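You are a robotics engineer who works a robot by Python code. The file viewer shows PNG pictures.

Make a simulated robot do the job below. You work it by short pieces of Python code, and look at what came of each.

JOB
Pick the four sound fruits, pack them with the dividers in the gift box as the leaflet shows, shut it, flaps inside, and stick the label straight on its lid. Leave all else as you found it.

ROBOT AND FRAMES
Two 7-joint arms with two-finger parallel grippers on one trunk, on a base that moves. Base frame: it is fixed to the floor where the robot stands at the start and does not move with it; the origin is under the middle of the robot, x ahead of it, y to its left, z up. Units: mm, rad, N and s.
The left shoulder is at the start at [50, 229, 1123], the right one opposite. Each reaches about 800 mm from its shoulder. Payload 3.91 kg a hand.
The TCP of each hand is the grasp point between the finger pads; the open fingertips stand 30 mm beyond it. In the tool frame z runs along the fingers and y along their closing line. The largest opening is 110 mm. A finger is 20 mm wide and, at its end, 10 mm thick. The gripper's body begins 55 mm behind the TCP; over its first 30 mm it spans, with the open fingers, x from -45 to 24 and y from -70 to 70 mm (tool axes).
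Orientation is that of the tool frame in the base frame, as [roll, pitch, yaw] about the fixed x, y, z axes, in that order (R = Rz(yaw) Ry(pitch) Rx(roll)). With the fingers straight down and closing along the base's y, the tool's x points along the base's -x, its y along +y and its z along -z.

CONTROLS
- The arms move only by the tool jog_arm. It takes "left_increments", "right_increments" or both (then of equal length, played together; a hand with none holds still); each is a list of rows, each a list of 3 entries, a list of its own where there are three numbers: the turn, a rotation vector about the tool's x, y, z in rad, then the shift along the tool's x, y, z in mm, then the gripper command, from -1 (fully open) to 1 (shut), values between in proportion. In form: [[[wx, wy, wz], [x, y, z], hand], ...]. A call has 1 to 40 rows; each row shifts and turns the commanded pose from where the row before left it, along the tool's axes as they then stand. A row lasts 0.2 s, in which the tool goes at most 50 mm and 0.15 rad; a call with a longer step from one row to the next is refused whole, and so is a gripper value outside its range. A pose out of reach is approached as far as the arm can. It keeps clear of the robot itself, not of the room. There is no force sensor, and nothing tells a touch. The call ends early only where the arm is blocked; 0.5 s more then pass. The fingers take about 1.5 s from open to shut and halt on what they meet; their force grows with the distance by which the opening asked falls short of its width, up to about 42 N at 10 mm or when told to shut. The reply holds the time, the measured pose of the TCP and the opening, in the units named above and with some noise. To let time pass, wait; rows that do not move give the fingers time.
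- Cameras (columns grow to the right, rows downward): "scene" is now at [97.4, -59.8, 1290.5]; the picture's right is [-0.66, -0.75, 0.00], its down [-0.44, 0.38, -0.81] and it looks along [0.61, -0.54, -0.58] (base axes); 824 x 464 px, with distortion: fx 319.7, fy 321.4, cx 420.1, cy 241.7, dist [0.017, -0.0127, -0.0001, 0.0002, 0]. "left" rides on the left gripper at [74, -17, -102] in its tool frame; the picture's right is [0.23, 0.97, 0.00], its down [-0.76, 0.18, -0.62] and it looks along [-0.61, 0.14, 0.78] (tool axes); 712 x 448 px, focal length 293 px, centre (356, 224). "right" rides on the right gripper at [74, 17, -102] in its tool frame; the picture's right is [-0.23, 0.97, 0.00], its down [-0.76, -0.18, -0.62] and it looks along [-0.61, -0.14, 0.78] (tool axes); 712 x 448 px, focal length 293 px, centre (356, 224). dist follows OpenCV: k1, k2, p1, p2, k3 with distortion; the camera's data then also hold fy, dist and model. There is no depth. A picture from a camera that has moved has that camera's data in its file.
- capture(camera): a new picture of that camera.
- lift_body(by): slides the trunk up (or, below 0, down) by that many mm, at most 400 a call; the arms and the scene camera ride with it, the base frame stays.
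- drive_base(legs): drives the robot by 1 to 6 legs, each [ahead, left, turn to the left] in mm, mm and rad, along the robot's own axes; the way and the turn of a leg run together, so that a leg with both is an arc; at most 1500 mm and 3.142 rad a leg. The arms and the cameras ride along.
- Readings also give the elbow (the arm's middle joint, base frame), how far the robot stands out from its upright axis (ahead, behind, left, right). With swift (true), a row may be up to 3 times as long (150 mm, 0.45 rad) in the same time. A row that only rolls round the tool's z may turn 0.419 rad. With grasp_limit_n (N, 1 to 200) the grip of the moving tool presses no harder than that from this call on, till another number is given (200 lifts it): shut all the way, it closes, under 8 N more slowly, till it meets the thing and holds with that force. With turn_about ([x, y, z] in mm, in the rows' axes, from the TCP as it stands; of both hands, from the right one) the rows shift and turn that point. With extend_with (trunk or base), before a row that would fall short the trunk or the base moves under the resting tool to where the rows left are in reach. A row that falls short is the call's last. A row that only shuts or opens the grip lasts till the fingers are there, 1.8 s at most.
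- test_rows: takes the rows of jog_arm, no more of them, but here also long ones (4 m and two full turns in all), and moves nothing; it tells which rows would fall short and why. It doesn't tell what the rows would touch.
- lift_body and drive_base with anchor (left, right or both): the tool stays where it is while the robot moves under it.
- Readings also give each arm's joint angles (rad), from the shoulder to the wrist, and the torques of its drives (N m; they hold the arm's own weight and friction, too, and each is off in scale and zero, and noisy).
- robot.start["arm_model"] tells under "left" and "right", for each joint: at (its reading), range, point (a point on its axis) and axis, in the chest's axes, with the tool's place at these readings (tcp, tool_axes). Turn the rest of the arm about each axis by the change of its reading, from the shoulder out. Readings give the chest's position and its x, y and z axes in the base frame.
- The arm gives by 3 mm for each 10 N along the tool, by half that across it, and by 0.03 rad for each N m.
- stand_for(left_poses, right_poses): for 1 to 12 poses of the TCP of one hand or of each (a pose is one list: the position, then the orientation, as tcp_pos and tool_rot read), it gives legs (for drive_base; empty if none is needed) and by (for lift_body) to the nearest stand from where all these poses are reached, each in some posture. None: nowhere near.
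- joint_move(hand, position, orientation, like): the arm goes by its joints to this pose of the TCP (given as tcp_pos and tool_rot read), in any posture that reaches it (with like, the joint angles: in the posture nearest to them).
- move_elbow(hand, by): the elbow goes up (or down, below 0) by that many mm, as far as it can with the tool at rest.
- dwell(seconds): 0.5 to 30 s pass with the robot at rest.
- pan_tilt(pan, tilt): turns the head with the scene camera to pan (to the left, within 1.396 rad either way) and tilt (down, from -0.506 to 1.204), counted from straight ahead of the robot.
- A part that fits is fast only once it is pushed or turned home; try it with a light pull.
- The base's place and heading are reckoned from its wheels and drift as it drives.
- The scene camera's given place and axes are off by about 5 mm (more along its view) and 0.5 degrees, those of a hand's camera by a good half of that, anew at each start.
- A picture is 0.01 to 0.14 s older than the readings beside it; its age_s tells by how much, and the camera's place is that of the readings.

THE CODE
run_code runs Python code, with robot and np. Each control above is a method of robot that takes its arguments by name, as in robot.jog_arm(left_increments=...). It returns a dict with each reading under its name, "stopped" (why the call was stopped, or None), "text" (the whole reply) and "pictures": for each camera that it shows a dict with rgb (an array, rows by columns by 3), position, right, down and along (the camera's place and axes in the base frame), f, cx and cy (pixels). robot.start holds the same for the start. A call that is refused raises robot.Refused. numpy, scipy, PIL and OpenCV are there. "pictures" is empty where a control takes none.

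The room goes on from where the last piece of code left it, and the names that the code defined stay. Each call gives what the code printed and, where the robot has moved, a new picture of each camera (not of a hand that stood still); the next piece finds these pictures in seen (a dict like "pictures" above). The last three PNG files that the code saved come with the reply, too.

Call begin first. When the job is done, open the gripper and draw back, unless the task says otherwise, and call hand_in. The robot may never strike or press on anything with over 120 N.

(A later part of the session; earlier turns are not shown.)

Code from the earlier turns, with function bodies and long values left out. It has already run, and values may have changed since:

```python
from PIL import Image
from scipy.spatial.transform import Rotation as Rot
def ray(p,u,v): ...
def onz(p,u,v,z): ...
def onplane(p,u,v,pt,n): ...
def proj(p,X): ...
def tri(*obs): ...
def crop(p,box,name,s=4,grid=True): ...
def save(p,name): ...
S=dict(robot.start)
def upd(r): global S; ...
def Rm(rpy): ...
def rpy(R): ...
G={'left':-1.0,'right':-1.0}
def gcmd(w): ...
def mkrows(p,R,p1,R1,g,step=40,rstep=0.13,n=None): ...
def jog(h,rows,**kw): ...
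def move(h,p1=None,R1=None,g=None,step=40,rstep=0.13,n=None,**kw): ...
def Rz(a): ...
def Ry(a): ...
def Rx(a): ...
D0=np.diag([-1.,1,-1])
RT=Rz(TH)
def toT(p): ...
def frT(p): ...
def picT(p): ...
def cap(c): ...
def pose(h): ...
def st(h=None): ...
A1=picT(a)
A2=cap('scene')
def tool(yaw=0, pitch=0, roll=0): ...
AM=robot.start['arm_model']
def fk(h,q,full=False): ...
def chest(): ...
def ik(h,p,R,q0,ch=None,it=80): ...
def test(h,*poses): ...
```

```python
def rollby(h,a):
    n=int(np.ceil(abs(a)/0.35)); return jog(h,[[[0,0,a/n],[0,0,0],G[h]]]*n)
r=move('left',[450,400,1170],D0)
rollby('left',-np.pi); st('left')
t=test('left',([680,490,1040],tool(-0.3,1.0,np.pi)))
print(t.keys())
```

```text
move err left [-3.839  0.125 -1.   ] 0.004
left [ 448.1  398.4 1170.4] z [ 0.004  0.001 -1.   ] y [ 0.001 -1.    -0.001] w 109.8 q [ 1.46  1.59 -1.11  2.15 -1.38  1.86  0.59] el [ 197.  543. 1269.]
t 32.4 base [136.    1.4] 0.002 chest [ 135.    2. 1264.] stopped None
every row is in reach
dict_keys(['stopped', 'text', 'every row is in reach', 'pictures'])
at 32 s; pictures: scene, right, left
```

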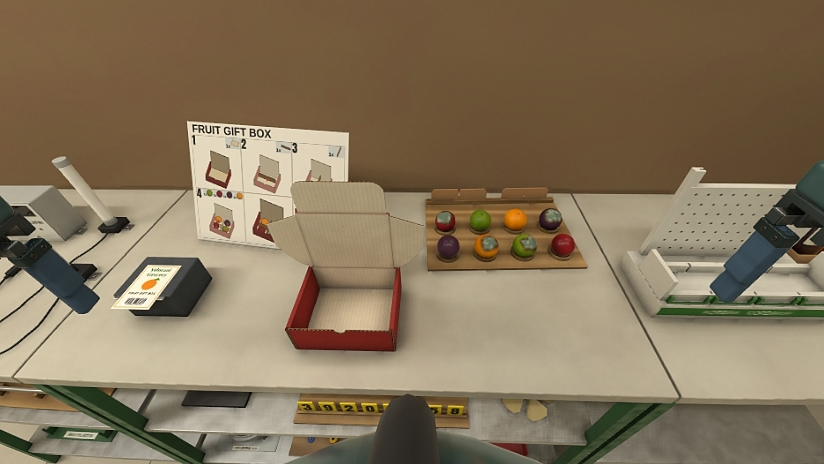

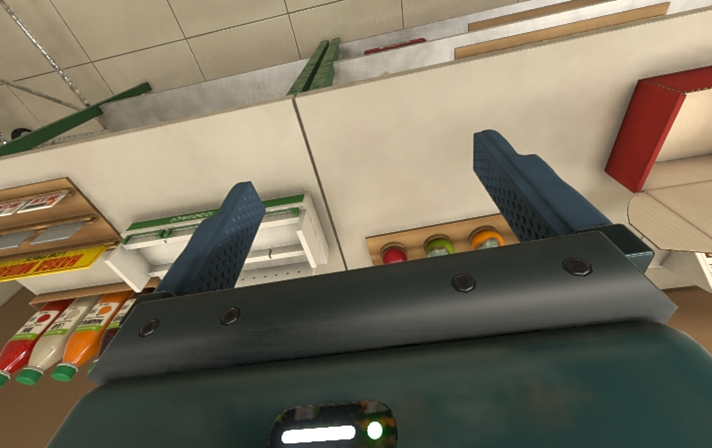

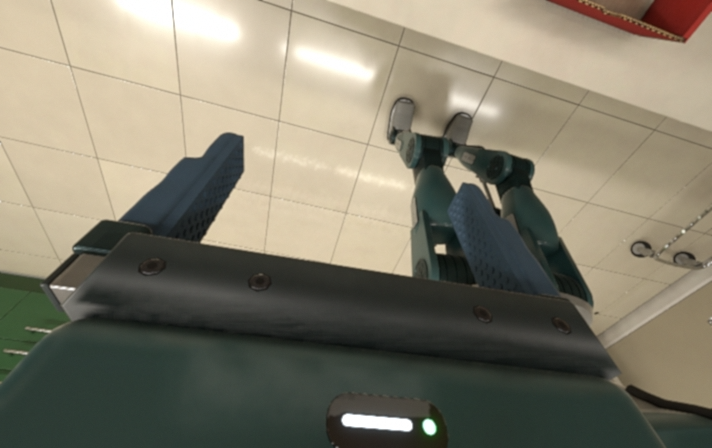

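```python
r=move('left',[700,480,1000],tool(-0.45,1.15,np.pi)); st('left')
L1=cap('left'); crop(L1,(100,0,612,280),'a.png',2.6,False)
```

```text
left [699.3 481.3 998.9] z [ 0.817 -0.402 -0.413] y [-0.44  -0.898  0.005] w 109.8 q [ 0.75  1.27 -1.1   1.24 -0.32  0.48 -1.56] el [ 267.  521. 1190.]
t 34.8 base [136.1   1.4] 0.002 chest [ 134.    2. 1262.] stopped None
at 35 s; pictures: scene, left, a.png
```

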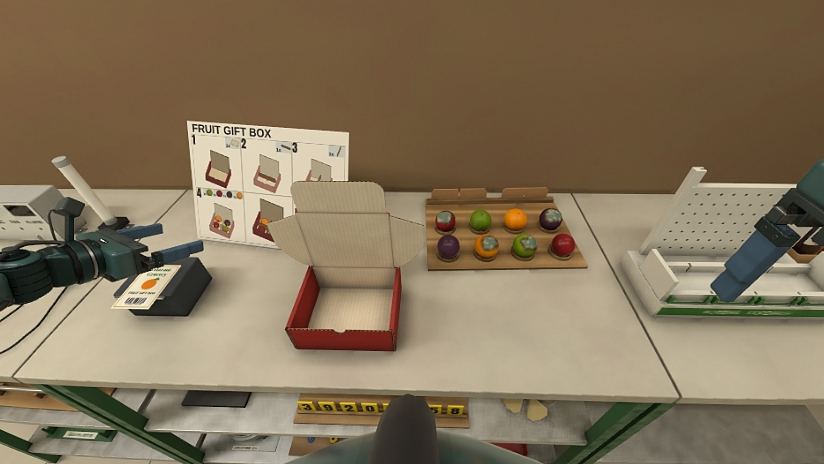

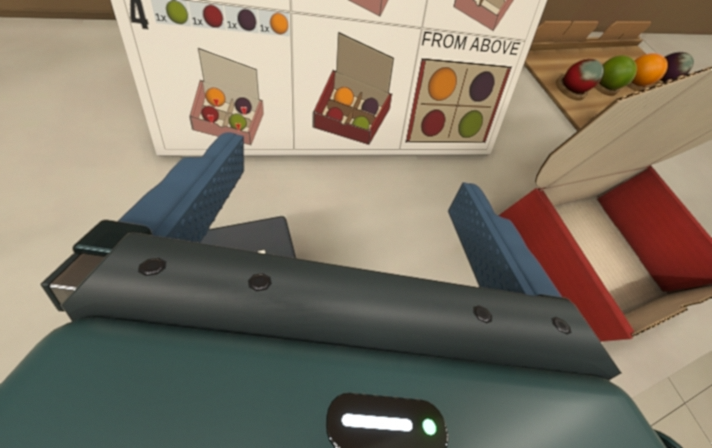

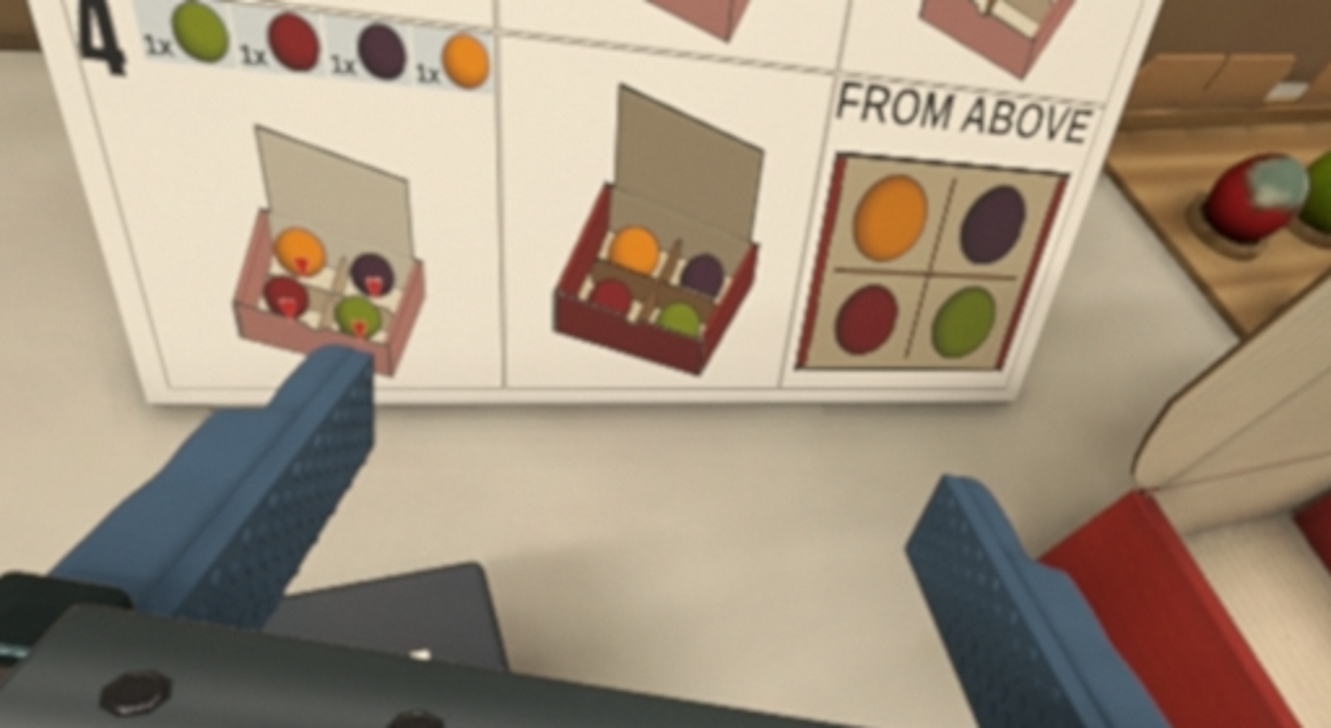

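```python
r=move('left',[760,440,1070],tool(-0.3,1.5,np.pi)); st('left')
L2=cap('left'); crop(L2,(60,0,660,280),'a.png',2.3,False)
```

```text
left [ 761.2  439.5 1070.8] z [ 0.955 -0.288 -0.065] y [-0.289 -0.957 -0.009] w 109.8 q [ 0.55  1.06 -0.65  1.32 -0.09  0.24 -1.92] el [ 285.  498. 1137.]
t 35.8 base [136.    1.4] 0.002 chest [ 134.    2. 1262.] stopped None
at 36 s; pictures: scene, left, a.png
```

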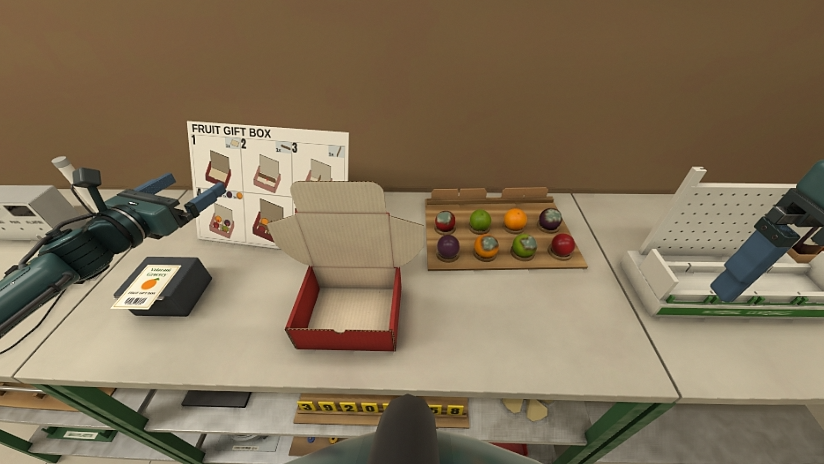

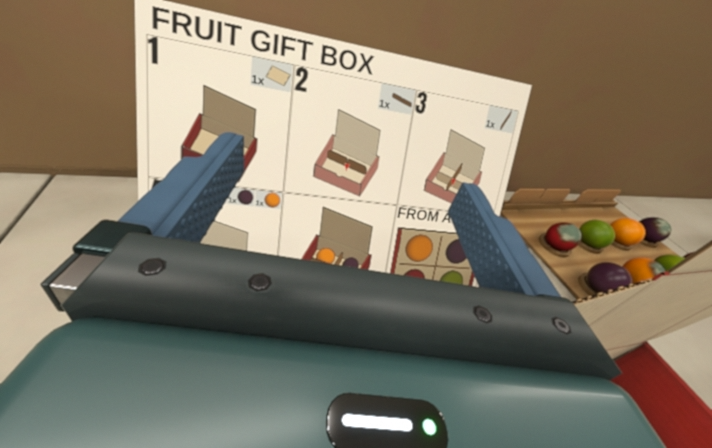

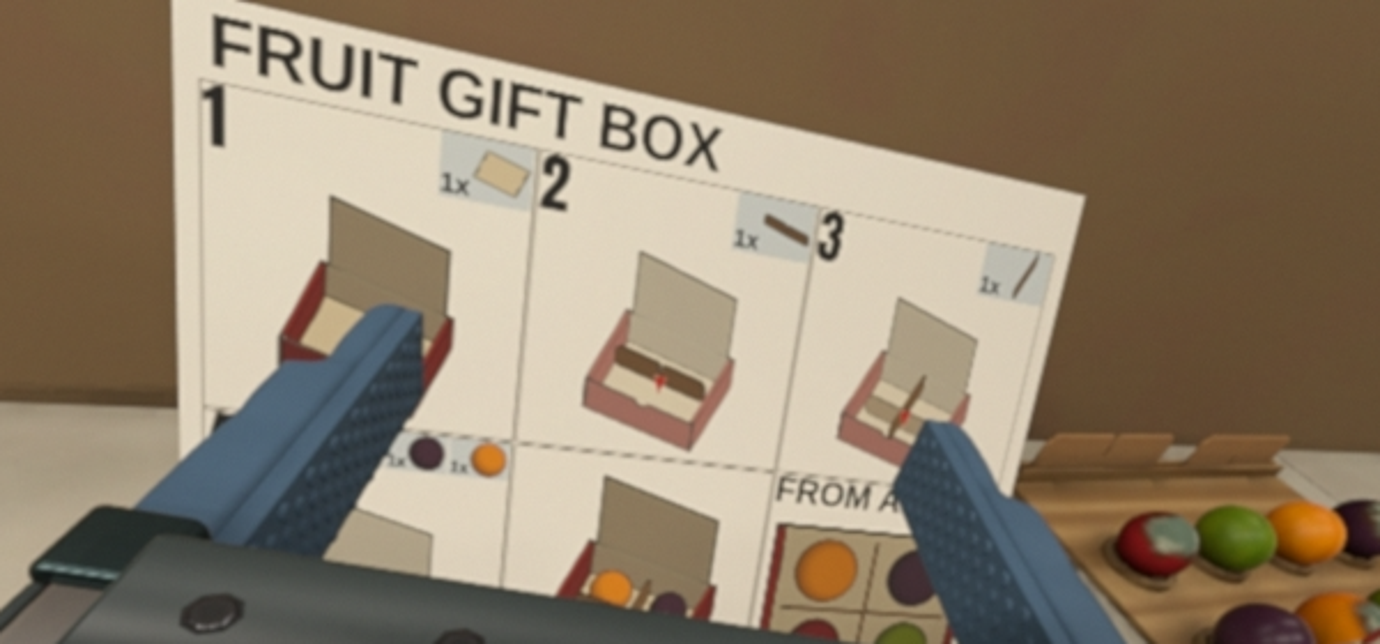

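```python
r=move('left',[680,480,1060],tool(-0.1,1.1,np.pi))
r=move('left',[590,540,1010],tool(0.0,0.55,np.pi)); st('left')
L3=cap('left'); crop(L3,(160,0,560,280),'a.png',3.2)
```

```text
move err left [-0.983 -0.091  3.2  ] 0.005
move err left [ 0.355 -2.878 -3.4  ] 0.005
left [ 590.4  537.1 1006.6] z [ 0.521  0.004 -0.854] y [ 0.004 -1.    -0.002] w 109.8 q [ 2.1   1.57 -2.4   1.65  1.47 -0.72 -3.01] el [ 207.  543. 1257.]
t 39.2 base [136.    1.4] 0.002 chest [ 135.    2. 1264.] stopped None
at 39 s; pictures: scene, left, a.png
```

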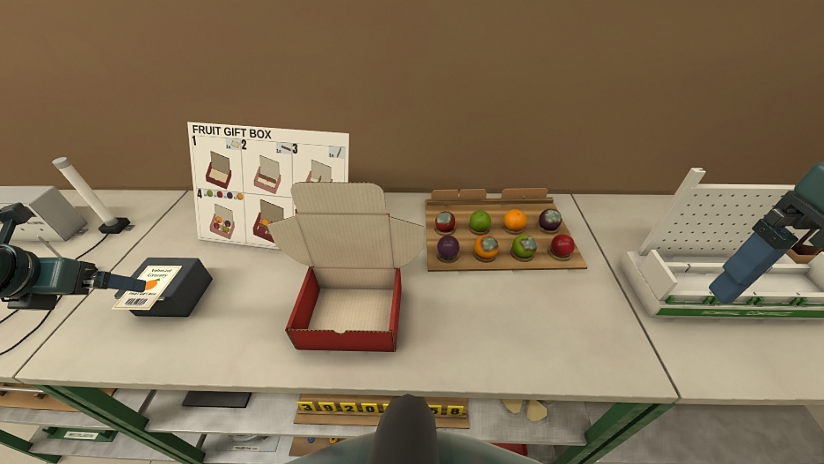

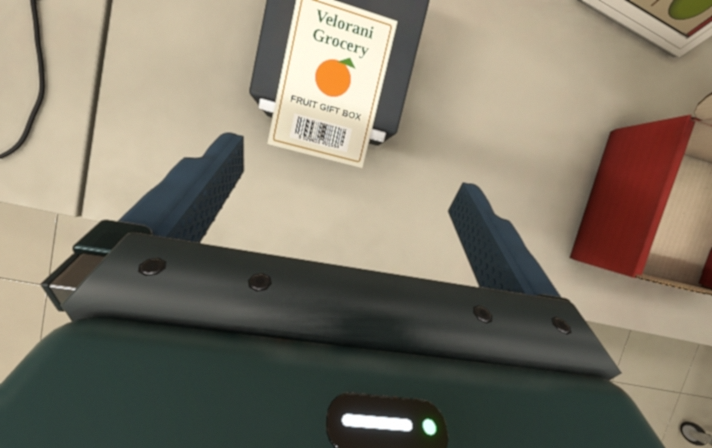

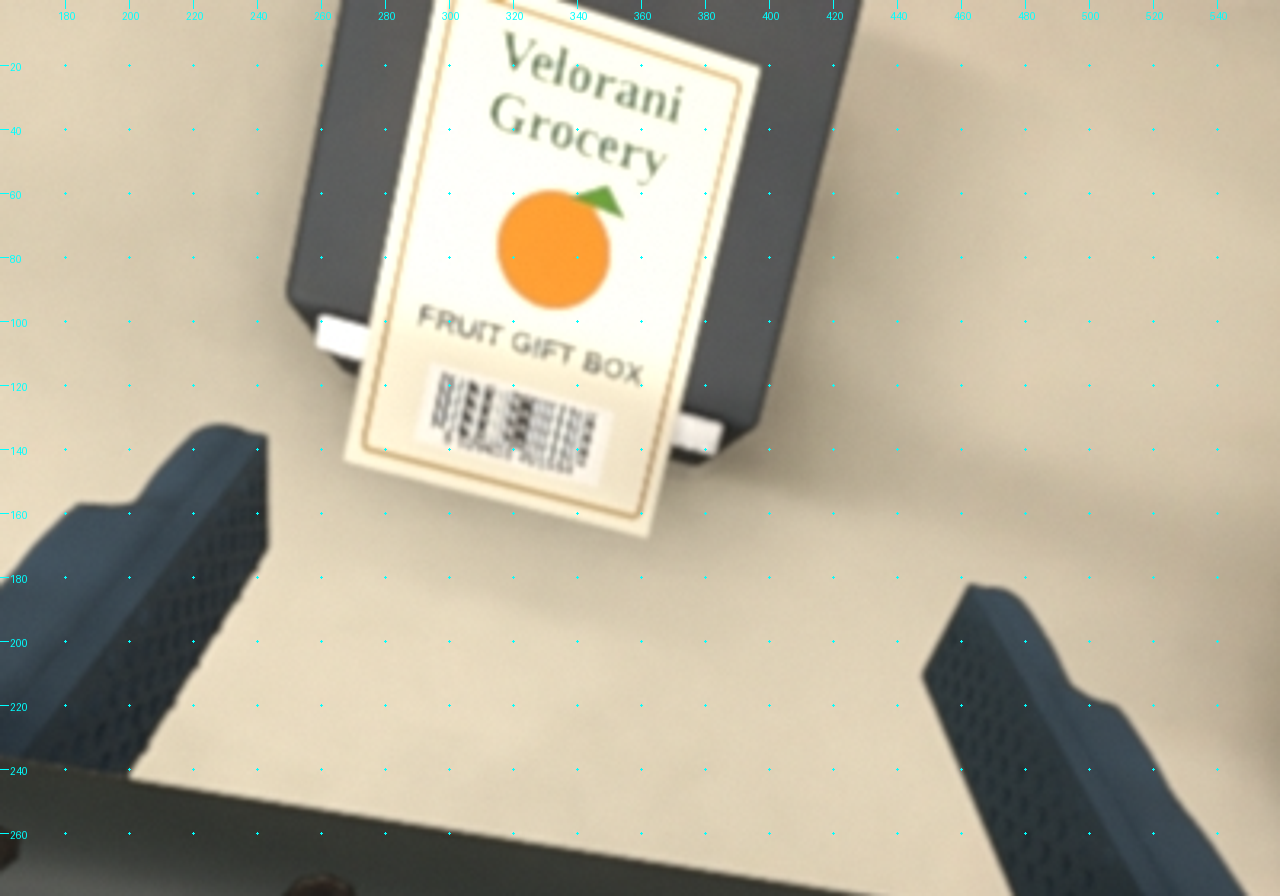

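```python
rng=np.random.default_rng(0)
def margin(h,q):
    rg=np.array(AM[h]['range']); return np.minimum(q-rg[:,0],rg[:,1]-q)
def iks(h,p,R,ch=None,n=40,show=5):
    rg=np.array(AM[h]['range']); out=[]
    for i in range(n):
        q0=rg[:,0]+(rg[:,1]-rg[:,0])*(0.15+0.7*rng.random(7))
        q,e,er,el=ik(h,p,R,q0,ch,60)
        if e<1 and er<0.01: out.append((min(margin(h,q).min(),0.6)+0.1*margin(h,q)[4:].min(),q,el))
    out.sort(key=lambda x:-x[0])
    for s,q,el in out[:show]: print(round(s,2),q.round(2),el.round(0))
    return out
def jm(h,p,R,like=None):
    kw={} if like is None else {'like':[float(x) for x in like]}
    r=upd(robot.joint_move(hand=h,position=[float(x) for x in frT(p)],orientation=[float(x) for x in rpy(RT@R)],**kw))
    if r['stopped']: print('STOPPED',r['stopped'])
    return r
r=move('left',[540,450,1120],tool(0.0,0.55,np.pi))
o=iks('left',[560,200,1030],tool(-0.3,0.6,np.pi),show=12)
```

```text
move err left [2.159 4.72  2.3  ] 0.007
0.3 [ 1.39  1.12 -1.69  2.3   0.78 -1.08 -2.05] [ 336.  502. 1239.]
0.27 [ 0.6   0.98 -0.81  2.3   0.72 -1.37 -2.37] [ 301.  481. 1126.]
0.27 [ 0.6   0.98 -0.81  2.3   0.72 -1.37 -2.37] [ 301.  481. 1126.]
0.27 [ 0.54  0.94 -0.73  2.3   0.71 -1.4  -2.42] [ 297.  475. 1112.]
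0.27 [ 0.53  0.94 -0.72  2.3   0.71 -1.41 -2.42] [ 297.  474. 1110.]
0.26 [ 1.17  1.12 -1.45  2.3  -2.36  1.15  1.01] [ 328.  502. 1212.]
0.26 [ 1.77  1.05 -2.12  2.3  -2.37  0.94  1.25] [ 352.  493. 1292.]
0.26 [ 0.86  1.08 -1.1   2.3  -2.38  1.26  0.89] [ 315.  496. 1170.]
0.25 [ 0.61  0.99 -0.82  2.3  -2.42  1.36  0.77] [ 302.  482. 1128.]
0.24 [ 0.34  0.74 -0.46  2.3  -2.52  1.56  0.53] [ 280.  435. 1055.]
0.24 [ 0.31  0.71 -0.42  2.3  -2.53  1.58  0.5 ] [ 277.  427. 1046.]
0.24 [ 0.29  0.67 -0.39  2.3  -2.55  1.6   0.46] [ 275.  418. 1038.]
at 40 s; pictures: scene, left
```

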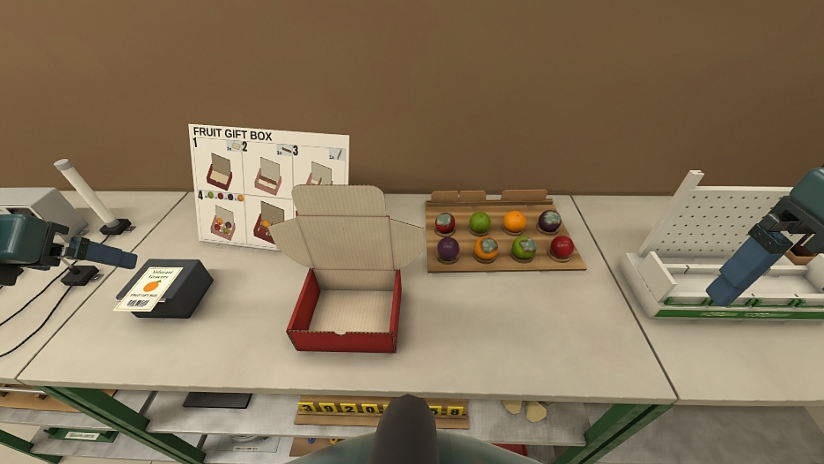

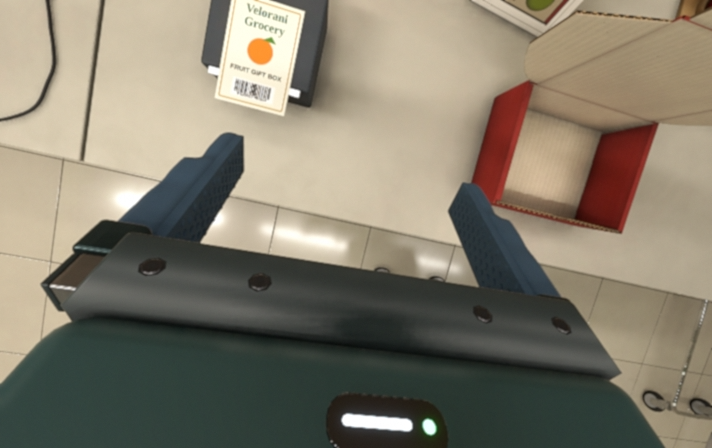

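```python
L4=cap('left'); A3=cap('scene')
r=jm('left',[500,400,1120],tool(-0.3,0.6,np.pi),[1.17,1.12,-1.45,2.3,-2.36,1.15,1.01]); st('left')
r=move('left',[590,190,1020],tool(-0.3,0.6,np.pi)); st('left')
L5=cap('left'); crop(L5,(160,0,560,280),'a.png',3.2)
```

```text
left [ 499.8  399.7 1120.7] z [ 0.539 -0.167 -0.825] y [-0.295 -0.956  0.   ] w 109.8 q [ 1.15  1.89 -1.22  2.28 -1.59  0.85  0.15] el [ 117.  530. 1311.]
t 44.7 base [136.    1.4] 0.002 chest [ 134.    3. 1274.] stopped None
move err left [-0.375 -0.266 -3.1  ] 0.002
left [ 589.6  189.7 1016.9] z [ 0.538 -0.166 -0.826] y [-0.295 -0.956  0.   ] w 109.8 q [ 1.03  1.02 -1.29  2.18 -2.37  1.19  0.92] el [ 343.  487. 1180.]
t 46.6 base [136.    1.3] 0.002 chest [ 134.    2. 1268.] stopped None
at 47 s; pictures: scene, left, a.png
```

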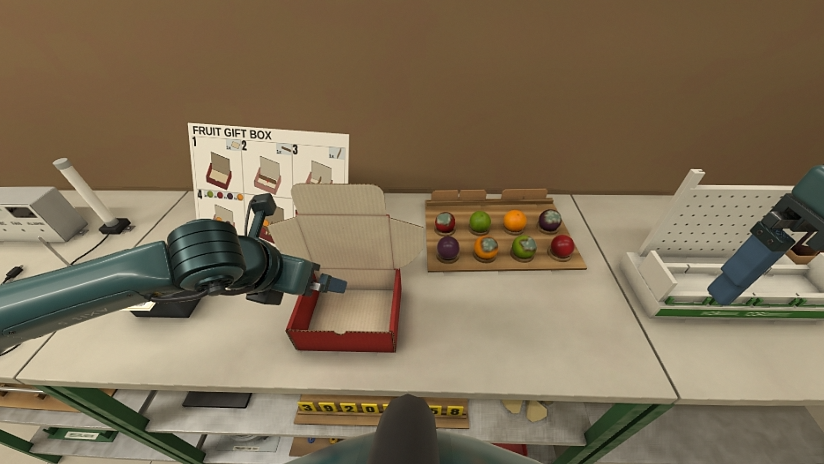

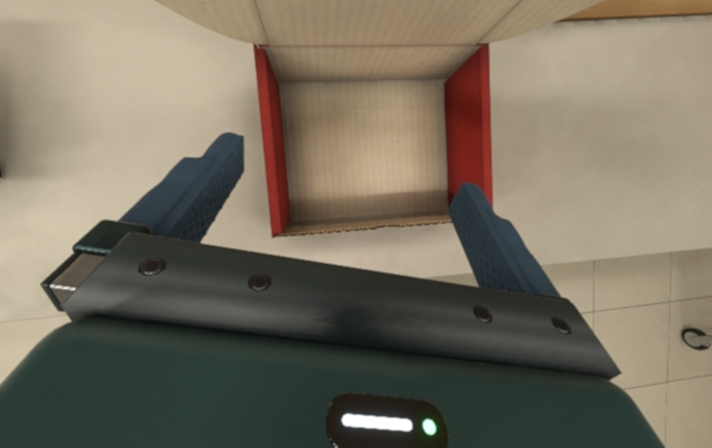

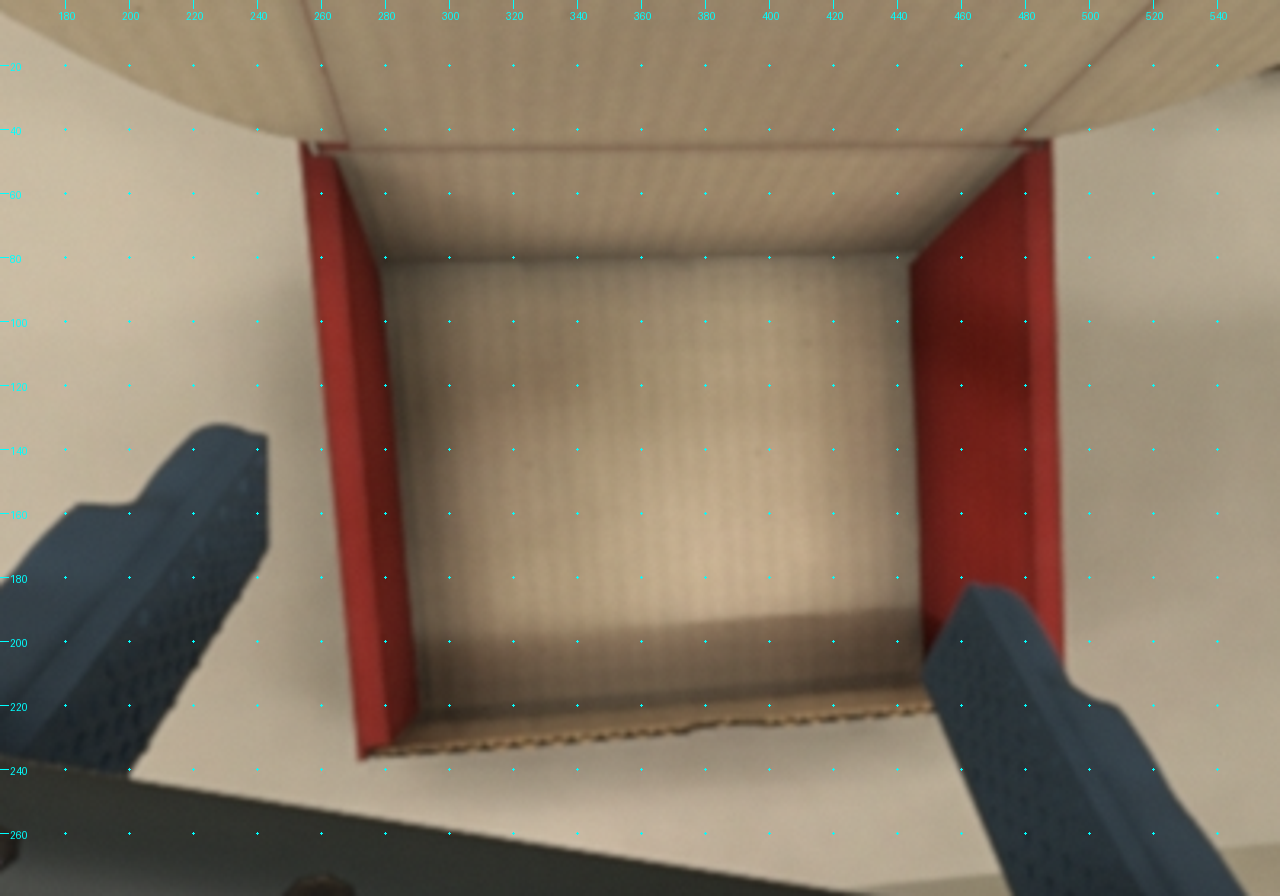

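```python
crop(A3,(260,170,440,360),'a.png',6)
crop(L4,(460,0,712,250),'b.png',5)
```

```text
at 47 s; pictures: a.png, b.png
```

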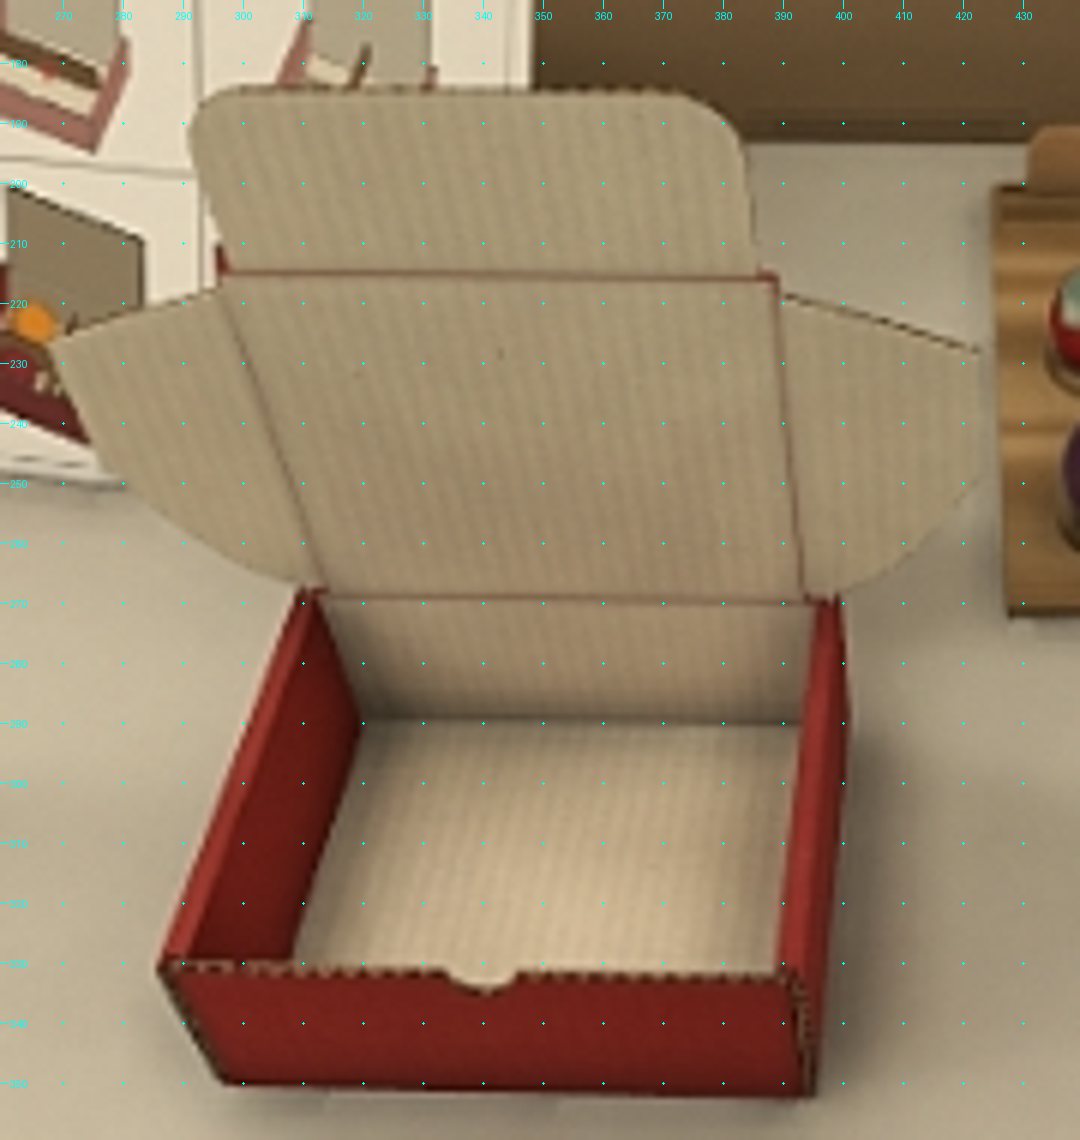

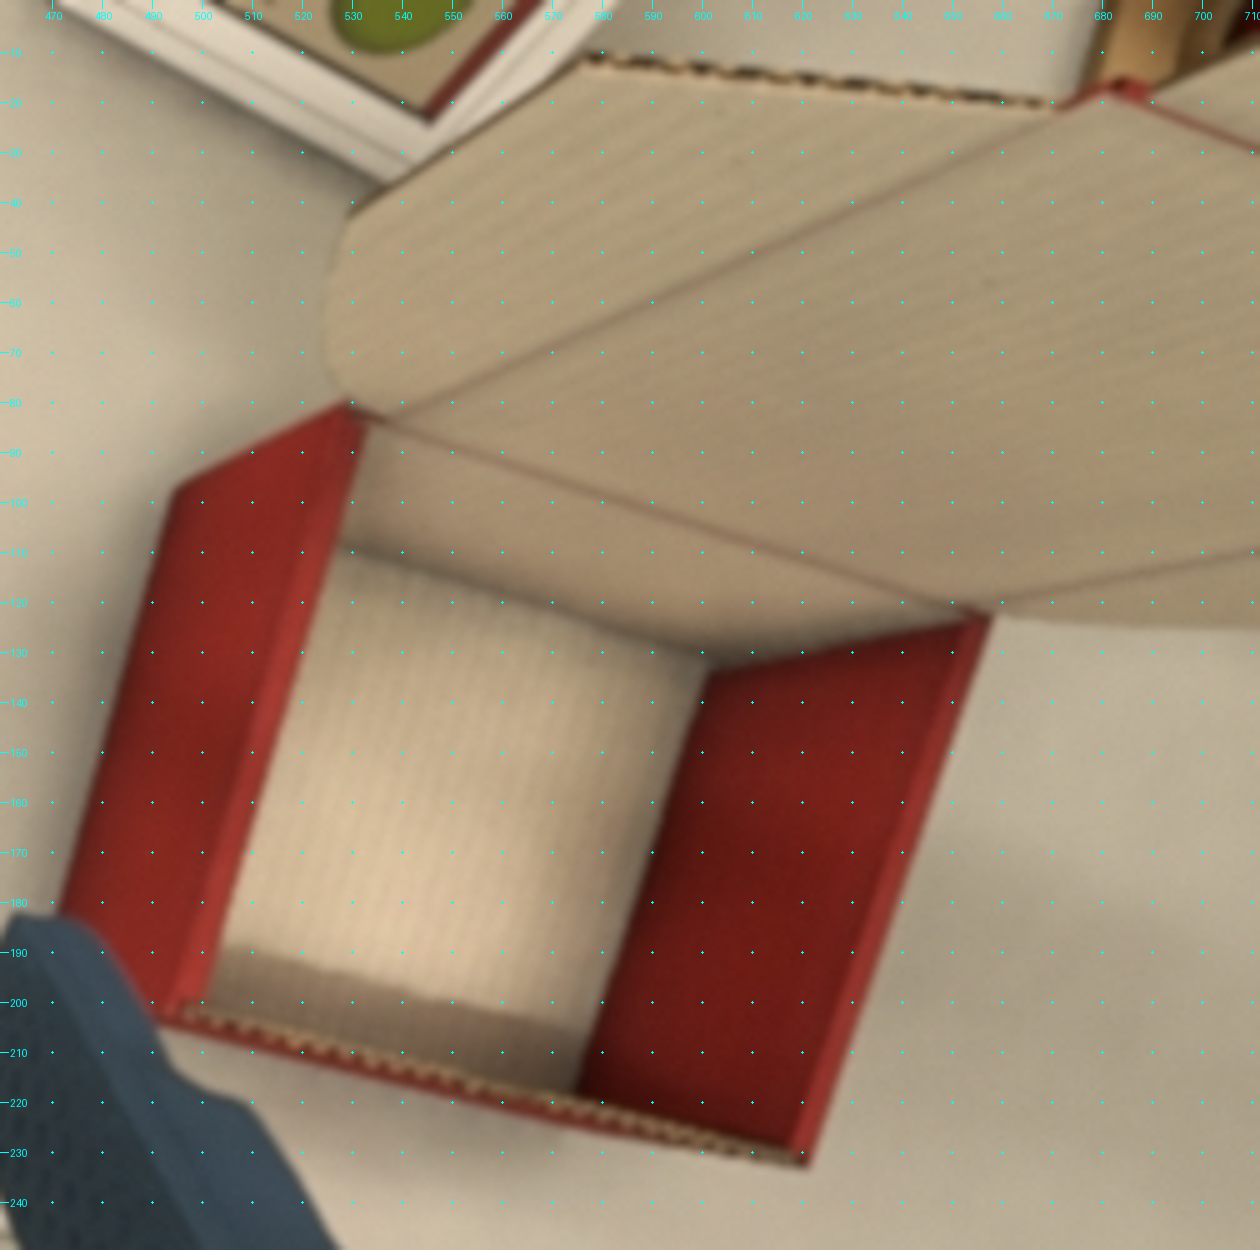

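```python
B={}
B['BLt']=[(A3,309,267.5),(L4,528.5,80),(L5,253.5,43.5)]
B['BRt']=[(A3,399,268.5),(L4,658,122),(L5,488.5,42.5)]
B['FLt']=[(A3,285.7,330.5),(L4,492,203.5),(L5,271.5,237)]
B['FRt']=[(A3,394,333),(L4,621,232.5)]
B['BRf']=[(A3,393,290),(L4,602,132.5),(L5,444,79.5)]
B['BLf']=[(A3,319.5,289),(L5,278.5,81)]
B['flapL']=[(A3,268,226.5),(L4,576,11)]
B['lidL']=[(A3,296,215),(L4,683,17)]
for k,v in B.items():
    print(k,tri(*v), tri(*v[1:]) if len(v)>2 else '')
print(tri((A3,296.5,350),(A1,311,294)), tri((A3,395.5,352.3),(A1,398,295)))
r=move('left',[480,400,1150],tool(-0.3,0.6,np.pi))
r=move('right',[450,-350,1170],D0); rollby('right',np.pi); st()
test('right',([760,-200,1060],tool(0,0.9,np.pi)))
```

```text
BLt (array([724.829, 243.467, 900.058]), [1.9, 2.2, 7.0]) (array([727.655, 240.564, 890.958]), [0.7, 1.1])
BRt (array([717.642,  47.42 , 901.564]), [2.3, 4.1, 5.1]) (array([722.398,  35.132, 885.948]), [0.9, 1.2])
FLt (array([571.07 , 249.466, 897.658]), [1.6, 2.5, 4.3]) (array([569.83 , 247.359, 889.722]), [0.0, 0.0])
FRt (array([567.393,  50.42 , 895.643]), [1.0, 1.5]) 
BRf (array([710.645,  62.409, 839.281]), [1.3, 3.5, 4.6]) (array([717.012,  47.76 , 818.242]), [0.6, 0.7])
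BLf (array([712.554, 229.517, 847.681]), [0.8, 1.9]) 
flapL (array([ 725.848,  297.58 , 1019.717]), [0.7, 2.6]) 
lidL (array([ 723.077,  234.703, 1049.128]), [1.2, 5.0]) 
(array([575.051, 252.427, 824.542]), [0.7, 0.6]) (array([562.787,  50.744, 836.112]), [0.5, 0.4])
left [ 477.6  400.1 1150.8] z [ 0.539 -0.167 -0.825] y [-0.294 -0.956  0.001] w 109.8 q [ 1.2   1.98 -1.13  2.32 -1.45  0.95  0.09] el [  89.  522. 1312.]
right [ 450.3 -349.6 1170.6] z [-0.001 -0.002 -1.   ] y [-0.003 -1.     0.002] w 110.1 q [-0.28  1.72  0.56  2.22 -1.29  1.7   0.73] el [ 214. -529. 1317.]
t 51.2 base [136.    1.3] 0.002 chest [ 134.    2. 1265.] stopped None
right hand would fall short: row 1 (row 1: joint 1, 2 at its end (1 is at the shoulder); short by 15.0 mm and 0.035 rad; another posture of the arm reaches the last pose; with extend_with the robot looks for a place from which the rows are in reach)
at 51 s; pictures: scene, right, left
```

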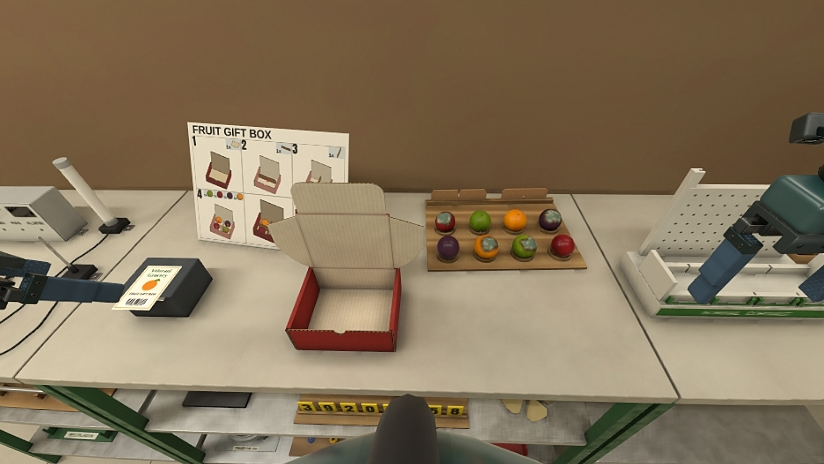

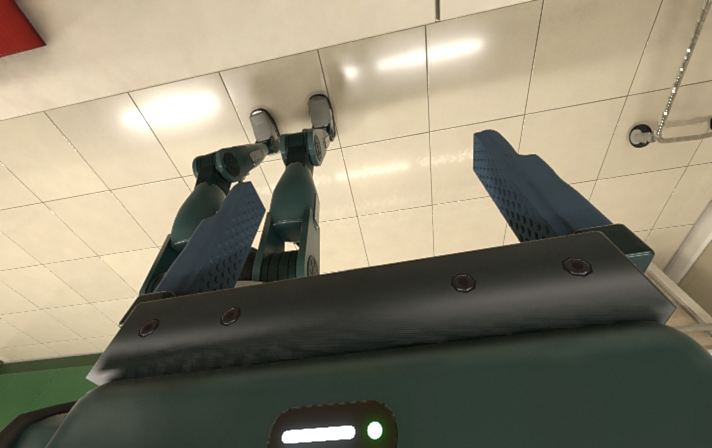

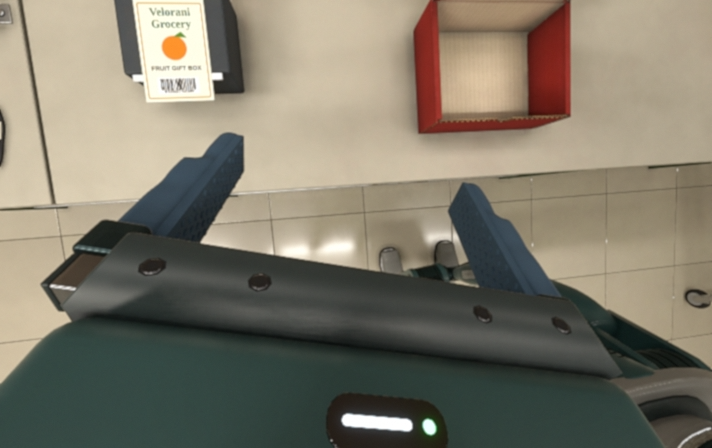

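```python
def rec(c):
    p=cap(c); p['cam']=c
    VIEWS.append(p); return p
VIEWS=[]
for c,p in (('left',L1),('left',L2),('left',L3),('left',L4),('left',L5),('scene',A3)): p['cam']=c; VIEWS.append(p)
rec('left')
o=iks('right',[600,-300,1120],tool(0.1,0.8,np.pi),show=6)
r=jm('right',[600,-300,1120],tool(0.1,0.8,np.pi),[0.9,1.3,1.0,2.1,1.8,1.0,0]); st('right')
R1=rec('right')
test('right',([800,-200,1040],tool(0,0.9,np.pi)))
```

```text
0.36 [-0.52  2.01  0.31  2.27  0.85 -0.69 -1.83] [ 268. -505. 1375.]
0.34 [-0.81  1.83  0.69  2.27  0.9  -0.86 -2.03] [ 260. -524. 1316.]
0.33 [ 1.68  1.4  -1.73  2.27  0.9  -0.98 -2.16] [ 256. -530. 1269.]
0.32 [ 0.91  1.36 -0.91  2.27  0.89 -1.1  -2.26] [ 254. -527. 1225.]
0.31 [ 1.97  1.38 -2.05  2.27 -2.24  0.94  1.03] [ 257. -529. 1286.]
0.31 [ 1.32  1.4  -1.35  2.27 -2.24  1.03  0.94] [ 255. -529. 1251.]
right [ 601.1 -300.8 1118.9] z [ 0.713  0.073 -0.697] y [ 0.101 -0.995 -0.   ] w 110.1 q [-0.44  2.18  0.14  2.27  0.74 -0.56 -1.61] el [ 279. -479. 1425.]
t 54.6 base [136.    1.4] 0.002 chest [ 135.    3. 1267.] stopped None
right hand would fall short: row 1 (row 1: joint 1, 2 at its end (1 is at the shoulder); short by 49.0 mm and 0.035 rad; another posture of the arm reaches the last pose; with extend_with the robot looks for a place from which the rows are in reach)
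at 55 s; pictures: scene, right
```

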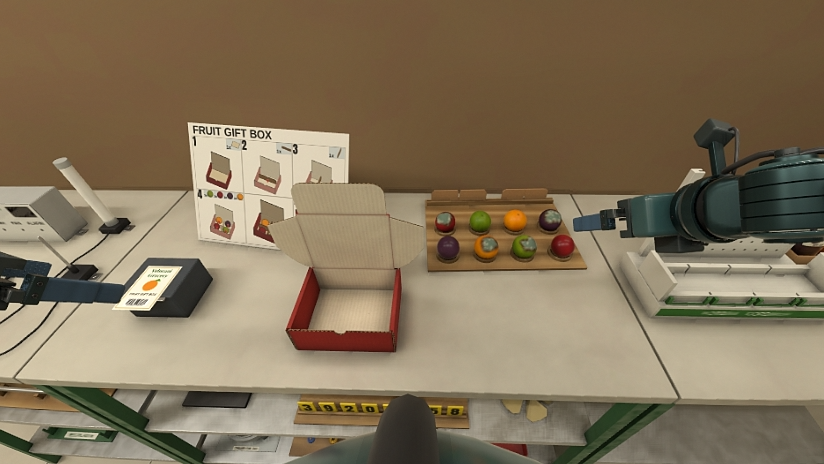

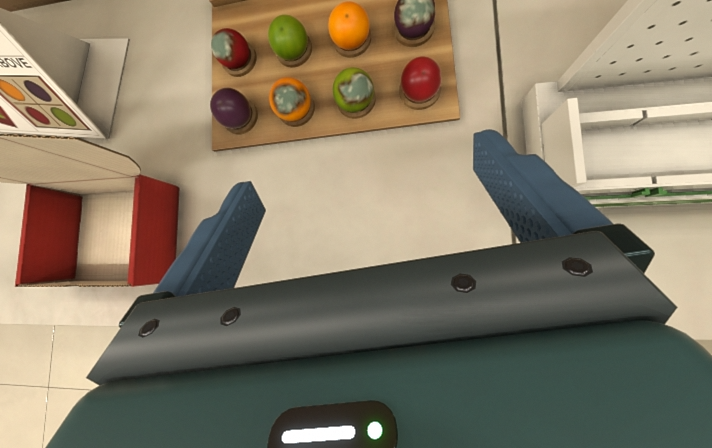

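```python
r=jm('right',[600,-300,1120],tool(0.1,0.8,np.pi),[1.32,1.4,-1.35,2.27,-2.24,1.03,0.94]); st('right')
t=test('right',([830,-210,1030],tool(0,0.95,np.pi)))
if 'every row is in reach' in t['text']:
    r=move('right',[830,-210,1030],tool(0,0.95,np.pi)); st('right')
    R2=rec('right'); crop(R2,(130,0,560,240),'a.png',3)
```

```text
right [ 601.1 -301.  1119.3] z [ 0.716  0.068 -0.695] y [ 0.099 -0.995  0.004] w 110.1 q [ 1.17  1.39 -1.2   2.27 -2.26  1.04  0.92] el [ 256. -529. 1248.]
t 59.0 base [136.    1.4] 0.002 chest [ 133.    2. 1269.] stopped None
every row is in reach
right [ 829.9 -207.1 1029.6] z [ 0.812  0.001 -0.584] y [ 0.    -1.    -0.001] w 110.1 q [ 1.19  0.6  -1.35  1.32 -2.64  0.84  1.03] el [ 436. -386. 1170.]
t 60.8 base [136.    1.4] 0.002 chest [ 134.    2. 1266.] stopped None
at 61 s; pictures: scene, right, a.png
```

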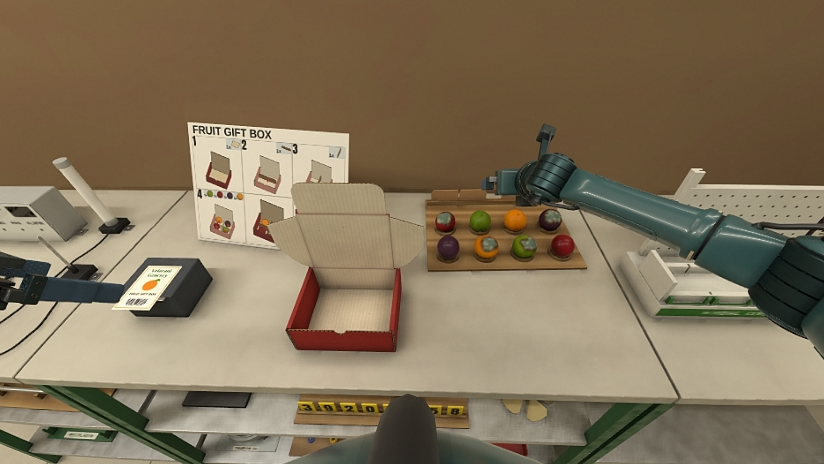

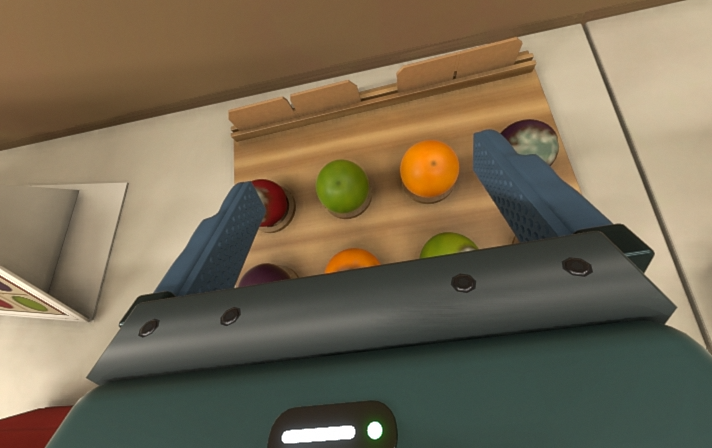

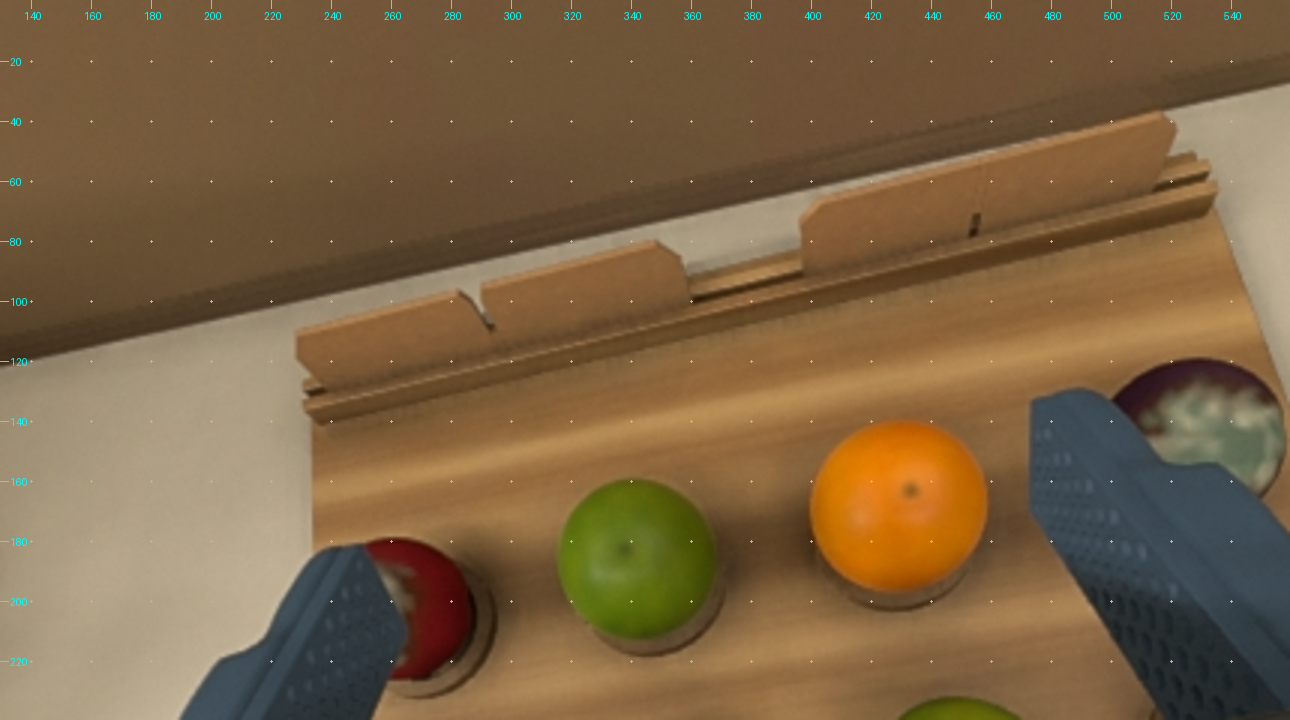

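```python
def ok(h,*poses):
    p,R=pose(h); rows=[]
    for p1,R1 in poses:
        rows+=mkrows(p,R,np.array(p1,float),R1,G[h],n=1); p,R=np.array(p1,float),R1
    r=robot.test_rows(**{h+'_increments':rows})
    good='every row is in reach' in r['text']
    if not good: print(r['text'])
    return good
def go(h,p,R,**kw):
    if ok(h,(p,R)): move(h,p,R,**kw); return True
    return False
ims=[]
for p,R in [([900,-250,980],tool(0,1.15,np.pi-0.25)),([820,-330,1010],tool(0.5,0.95,np.pi+0.3)),([780,-150,1030],tool(-0.3,0.8,np.pi-0.6)),([760,-200,1010],tool(0.0,0.55,np.pi)),([620,-100,1030],tool(0.9,0.8,np.pi)),([540,60,1030],tool(0.5,0.7,np.pi+0.4))]:
    if go('right',p,R):
        upd(robot.dwell(seconds=0.5)); v=rec('right'); ims.append(v['rgb']); st('right')
def sheet(ims,name,cols=2):
    ims=list(ims)
    while len(ims)%cols: ims.append(np.zeros_like(ims[0]))
    Image.fromarray(np.vstack([np.hstack(ims[i:i+cols]) for i in range(0,len(ims),cols)])).save(name)
sheet(ims,'a.png')
```

```text
right hand would fall short: row 1 (row 1: joint 5 at its end (1 is at the shoulder); short by 18.0 mm and 0.07 rad; another posture of the arm reaches the last pose; with extend_with the robot looks for a place from which the rows are in reach)
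right [ 818.8 -331.8 1009.6] z [ 0.715  0.387 -0.582] y [ 0.305 -0.922 -0.238] w 110.1 q [ 1.1   0.82 -1.21  1.04 -1.35  0.55 -0.32] el [ 387. -441. 1171.]
t 62.6 base [136.    1.4] 0.002 chest [ 134.    1. 1266.] stopped None
move err right [-0.479  0.574  3.5  ] 0.007
right [ 779.5 -149.4 1033.3] z [ 0.687 -0.206 -0.697] y [ 0.135 -0.907  0.4  ] w 110.1 q [ 1.37  0.45 -1.59  1.42 -2.54  1.26  0.86] el [ 464. -347. 1207.]
t 64.9 base [136.    1.4] 0.002 chest [ 134.    2. 1266.] stopped None
right [ 760.  -199.5 1009.1] z [ 0.518 -0.003 -0.856] y [ 0.002 -1.     0.005] w 110.1 q [ 1.31  0.64 -1.46  1.42 -2.19  1.13  0.88] el [ 437. -397. 1198.]
t 66.7 base [136.    1.4] 0.002 chest [ 134.    4. 1264.] stopped None
right [ 620.  -102.6 1030.3] z [ 0.446  0.563 -0.696] y [ 0.784 -0.621  0.   ] w 110.1 q [ 1.24  0.92 -1.52  1.99 -2.04  0.68  0.29] el [ 377. -462. 1202.]
t 69.2 base [136.    1.4] 0.002 chest [ 134.    2. 1264.] stopped None
right [ 538.7   60.8 1028.7] z [ 0.568  0.312 -0.762] y [ 0.182 -0.95  -0.254] w 110.1 q [ 1.01  0.27 -1.4   2.05 -2.69  1.51  1.51] el [ 445. -289. 1110.]
t 71.3 base [136.    1.4] 0.002 chest [ 135.    3. 1268.] stopped None
at 71 s; pictures: scene, right, a.png
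```

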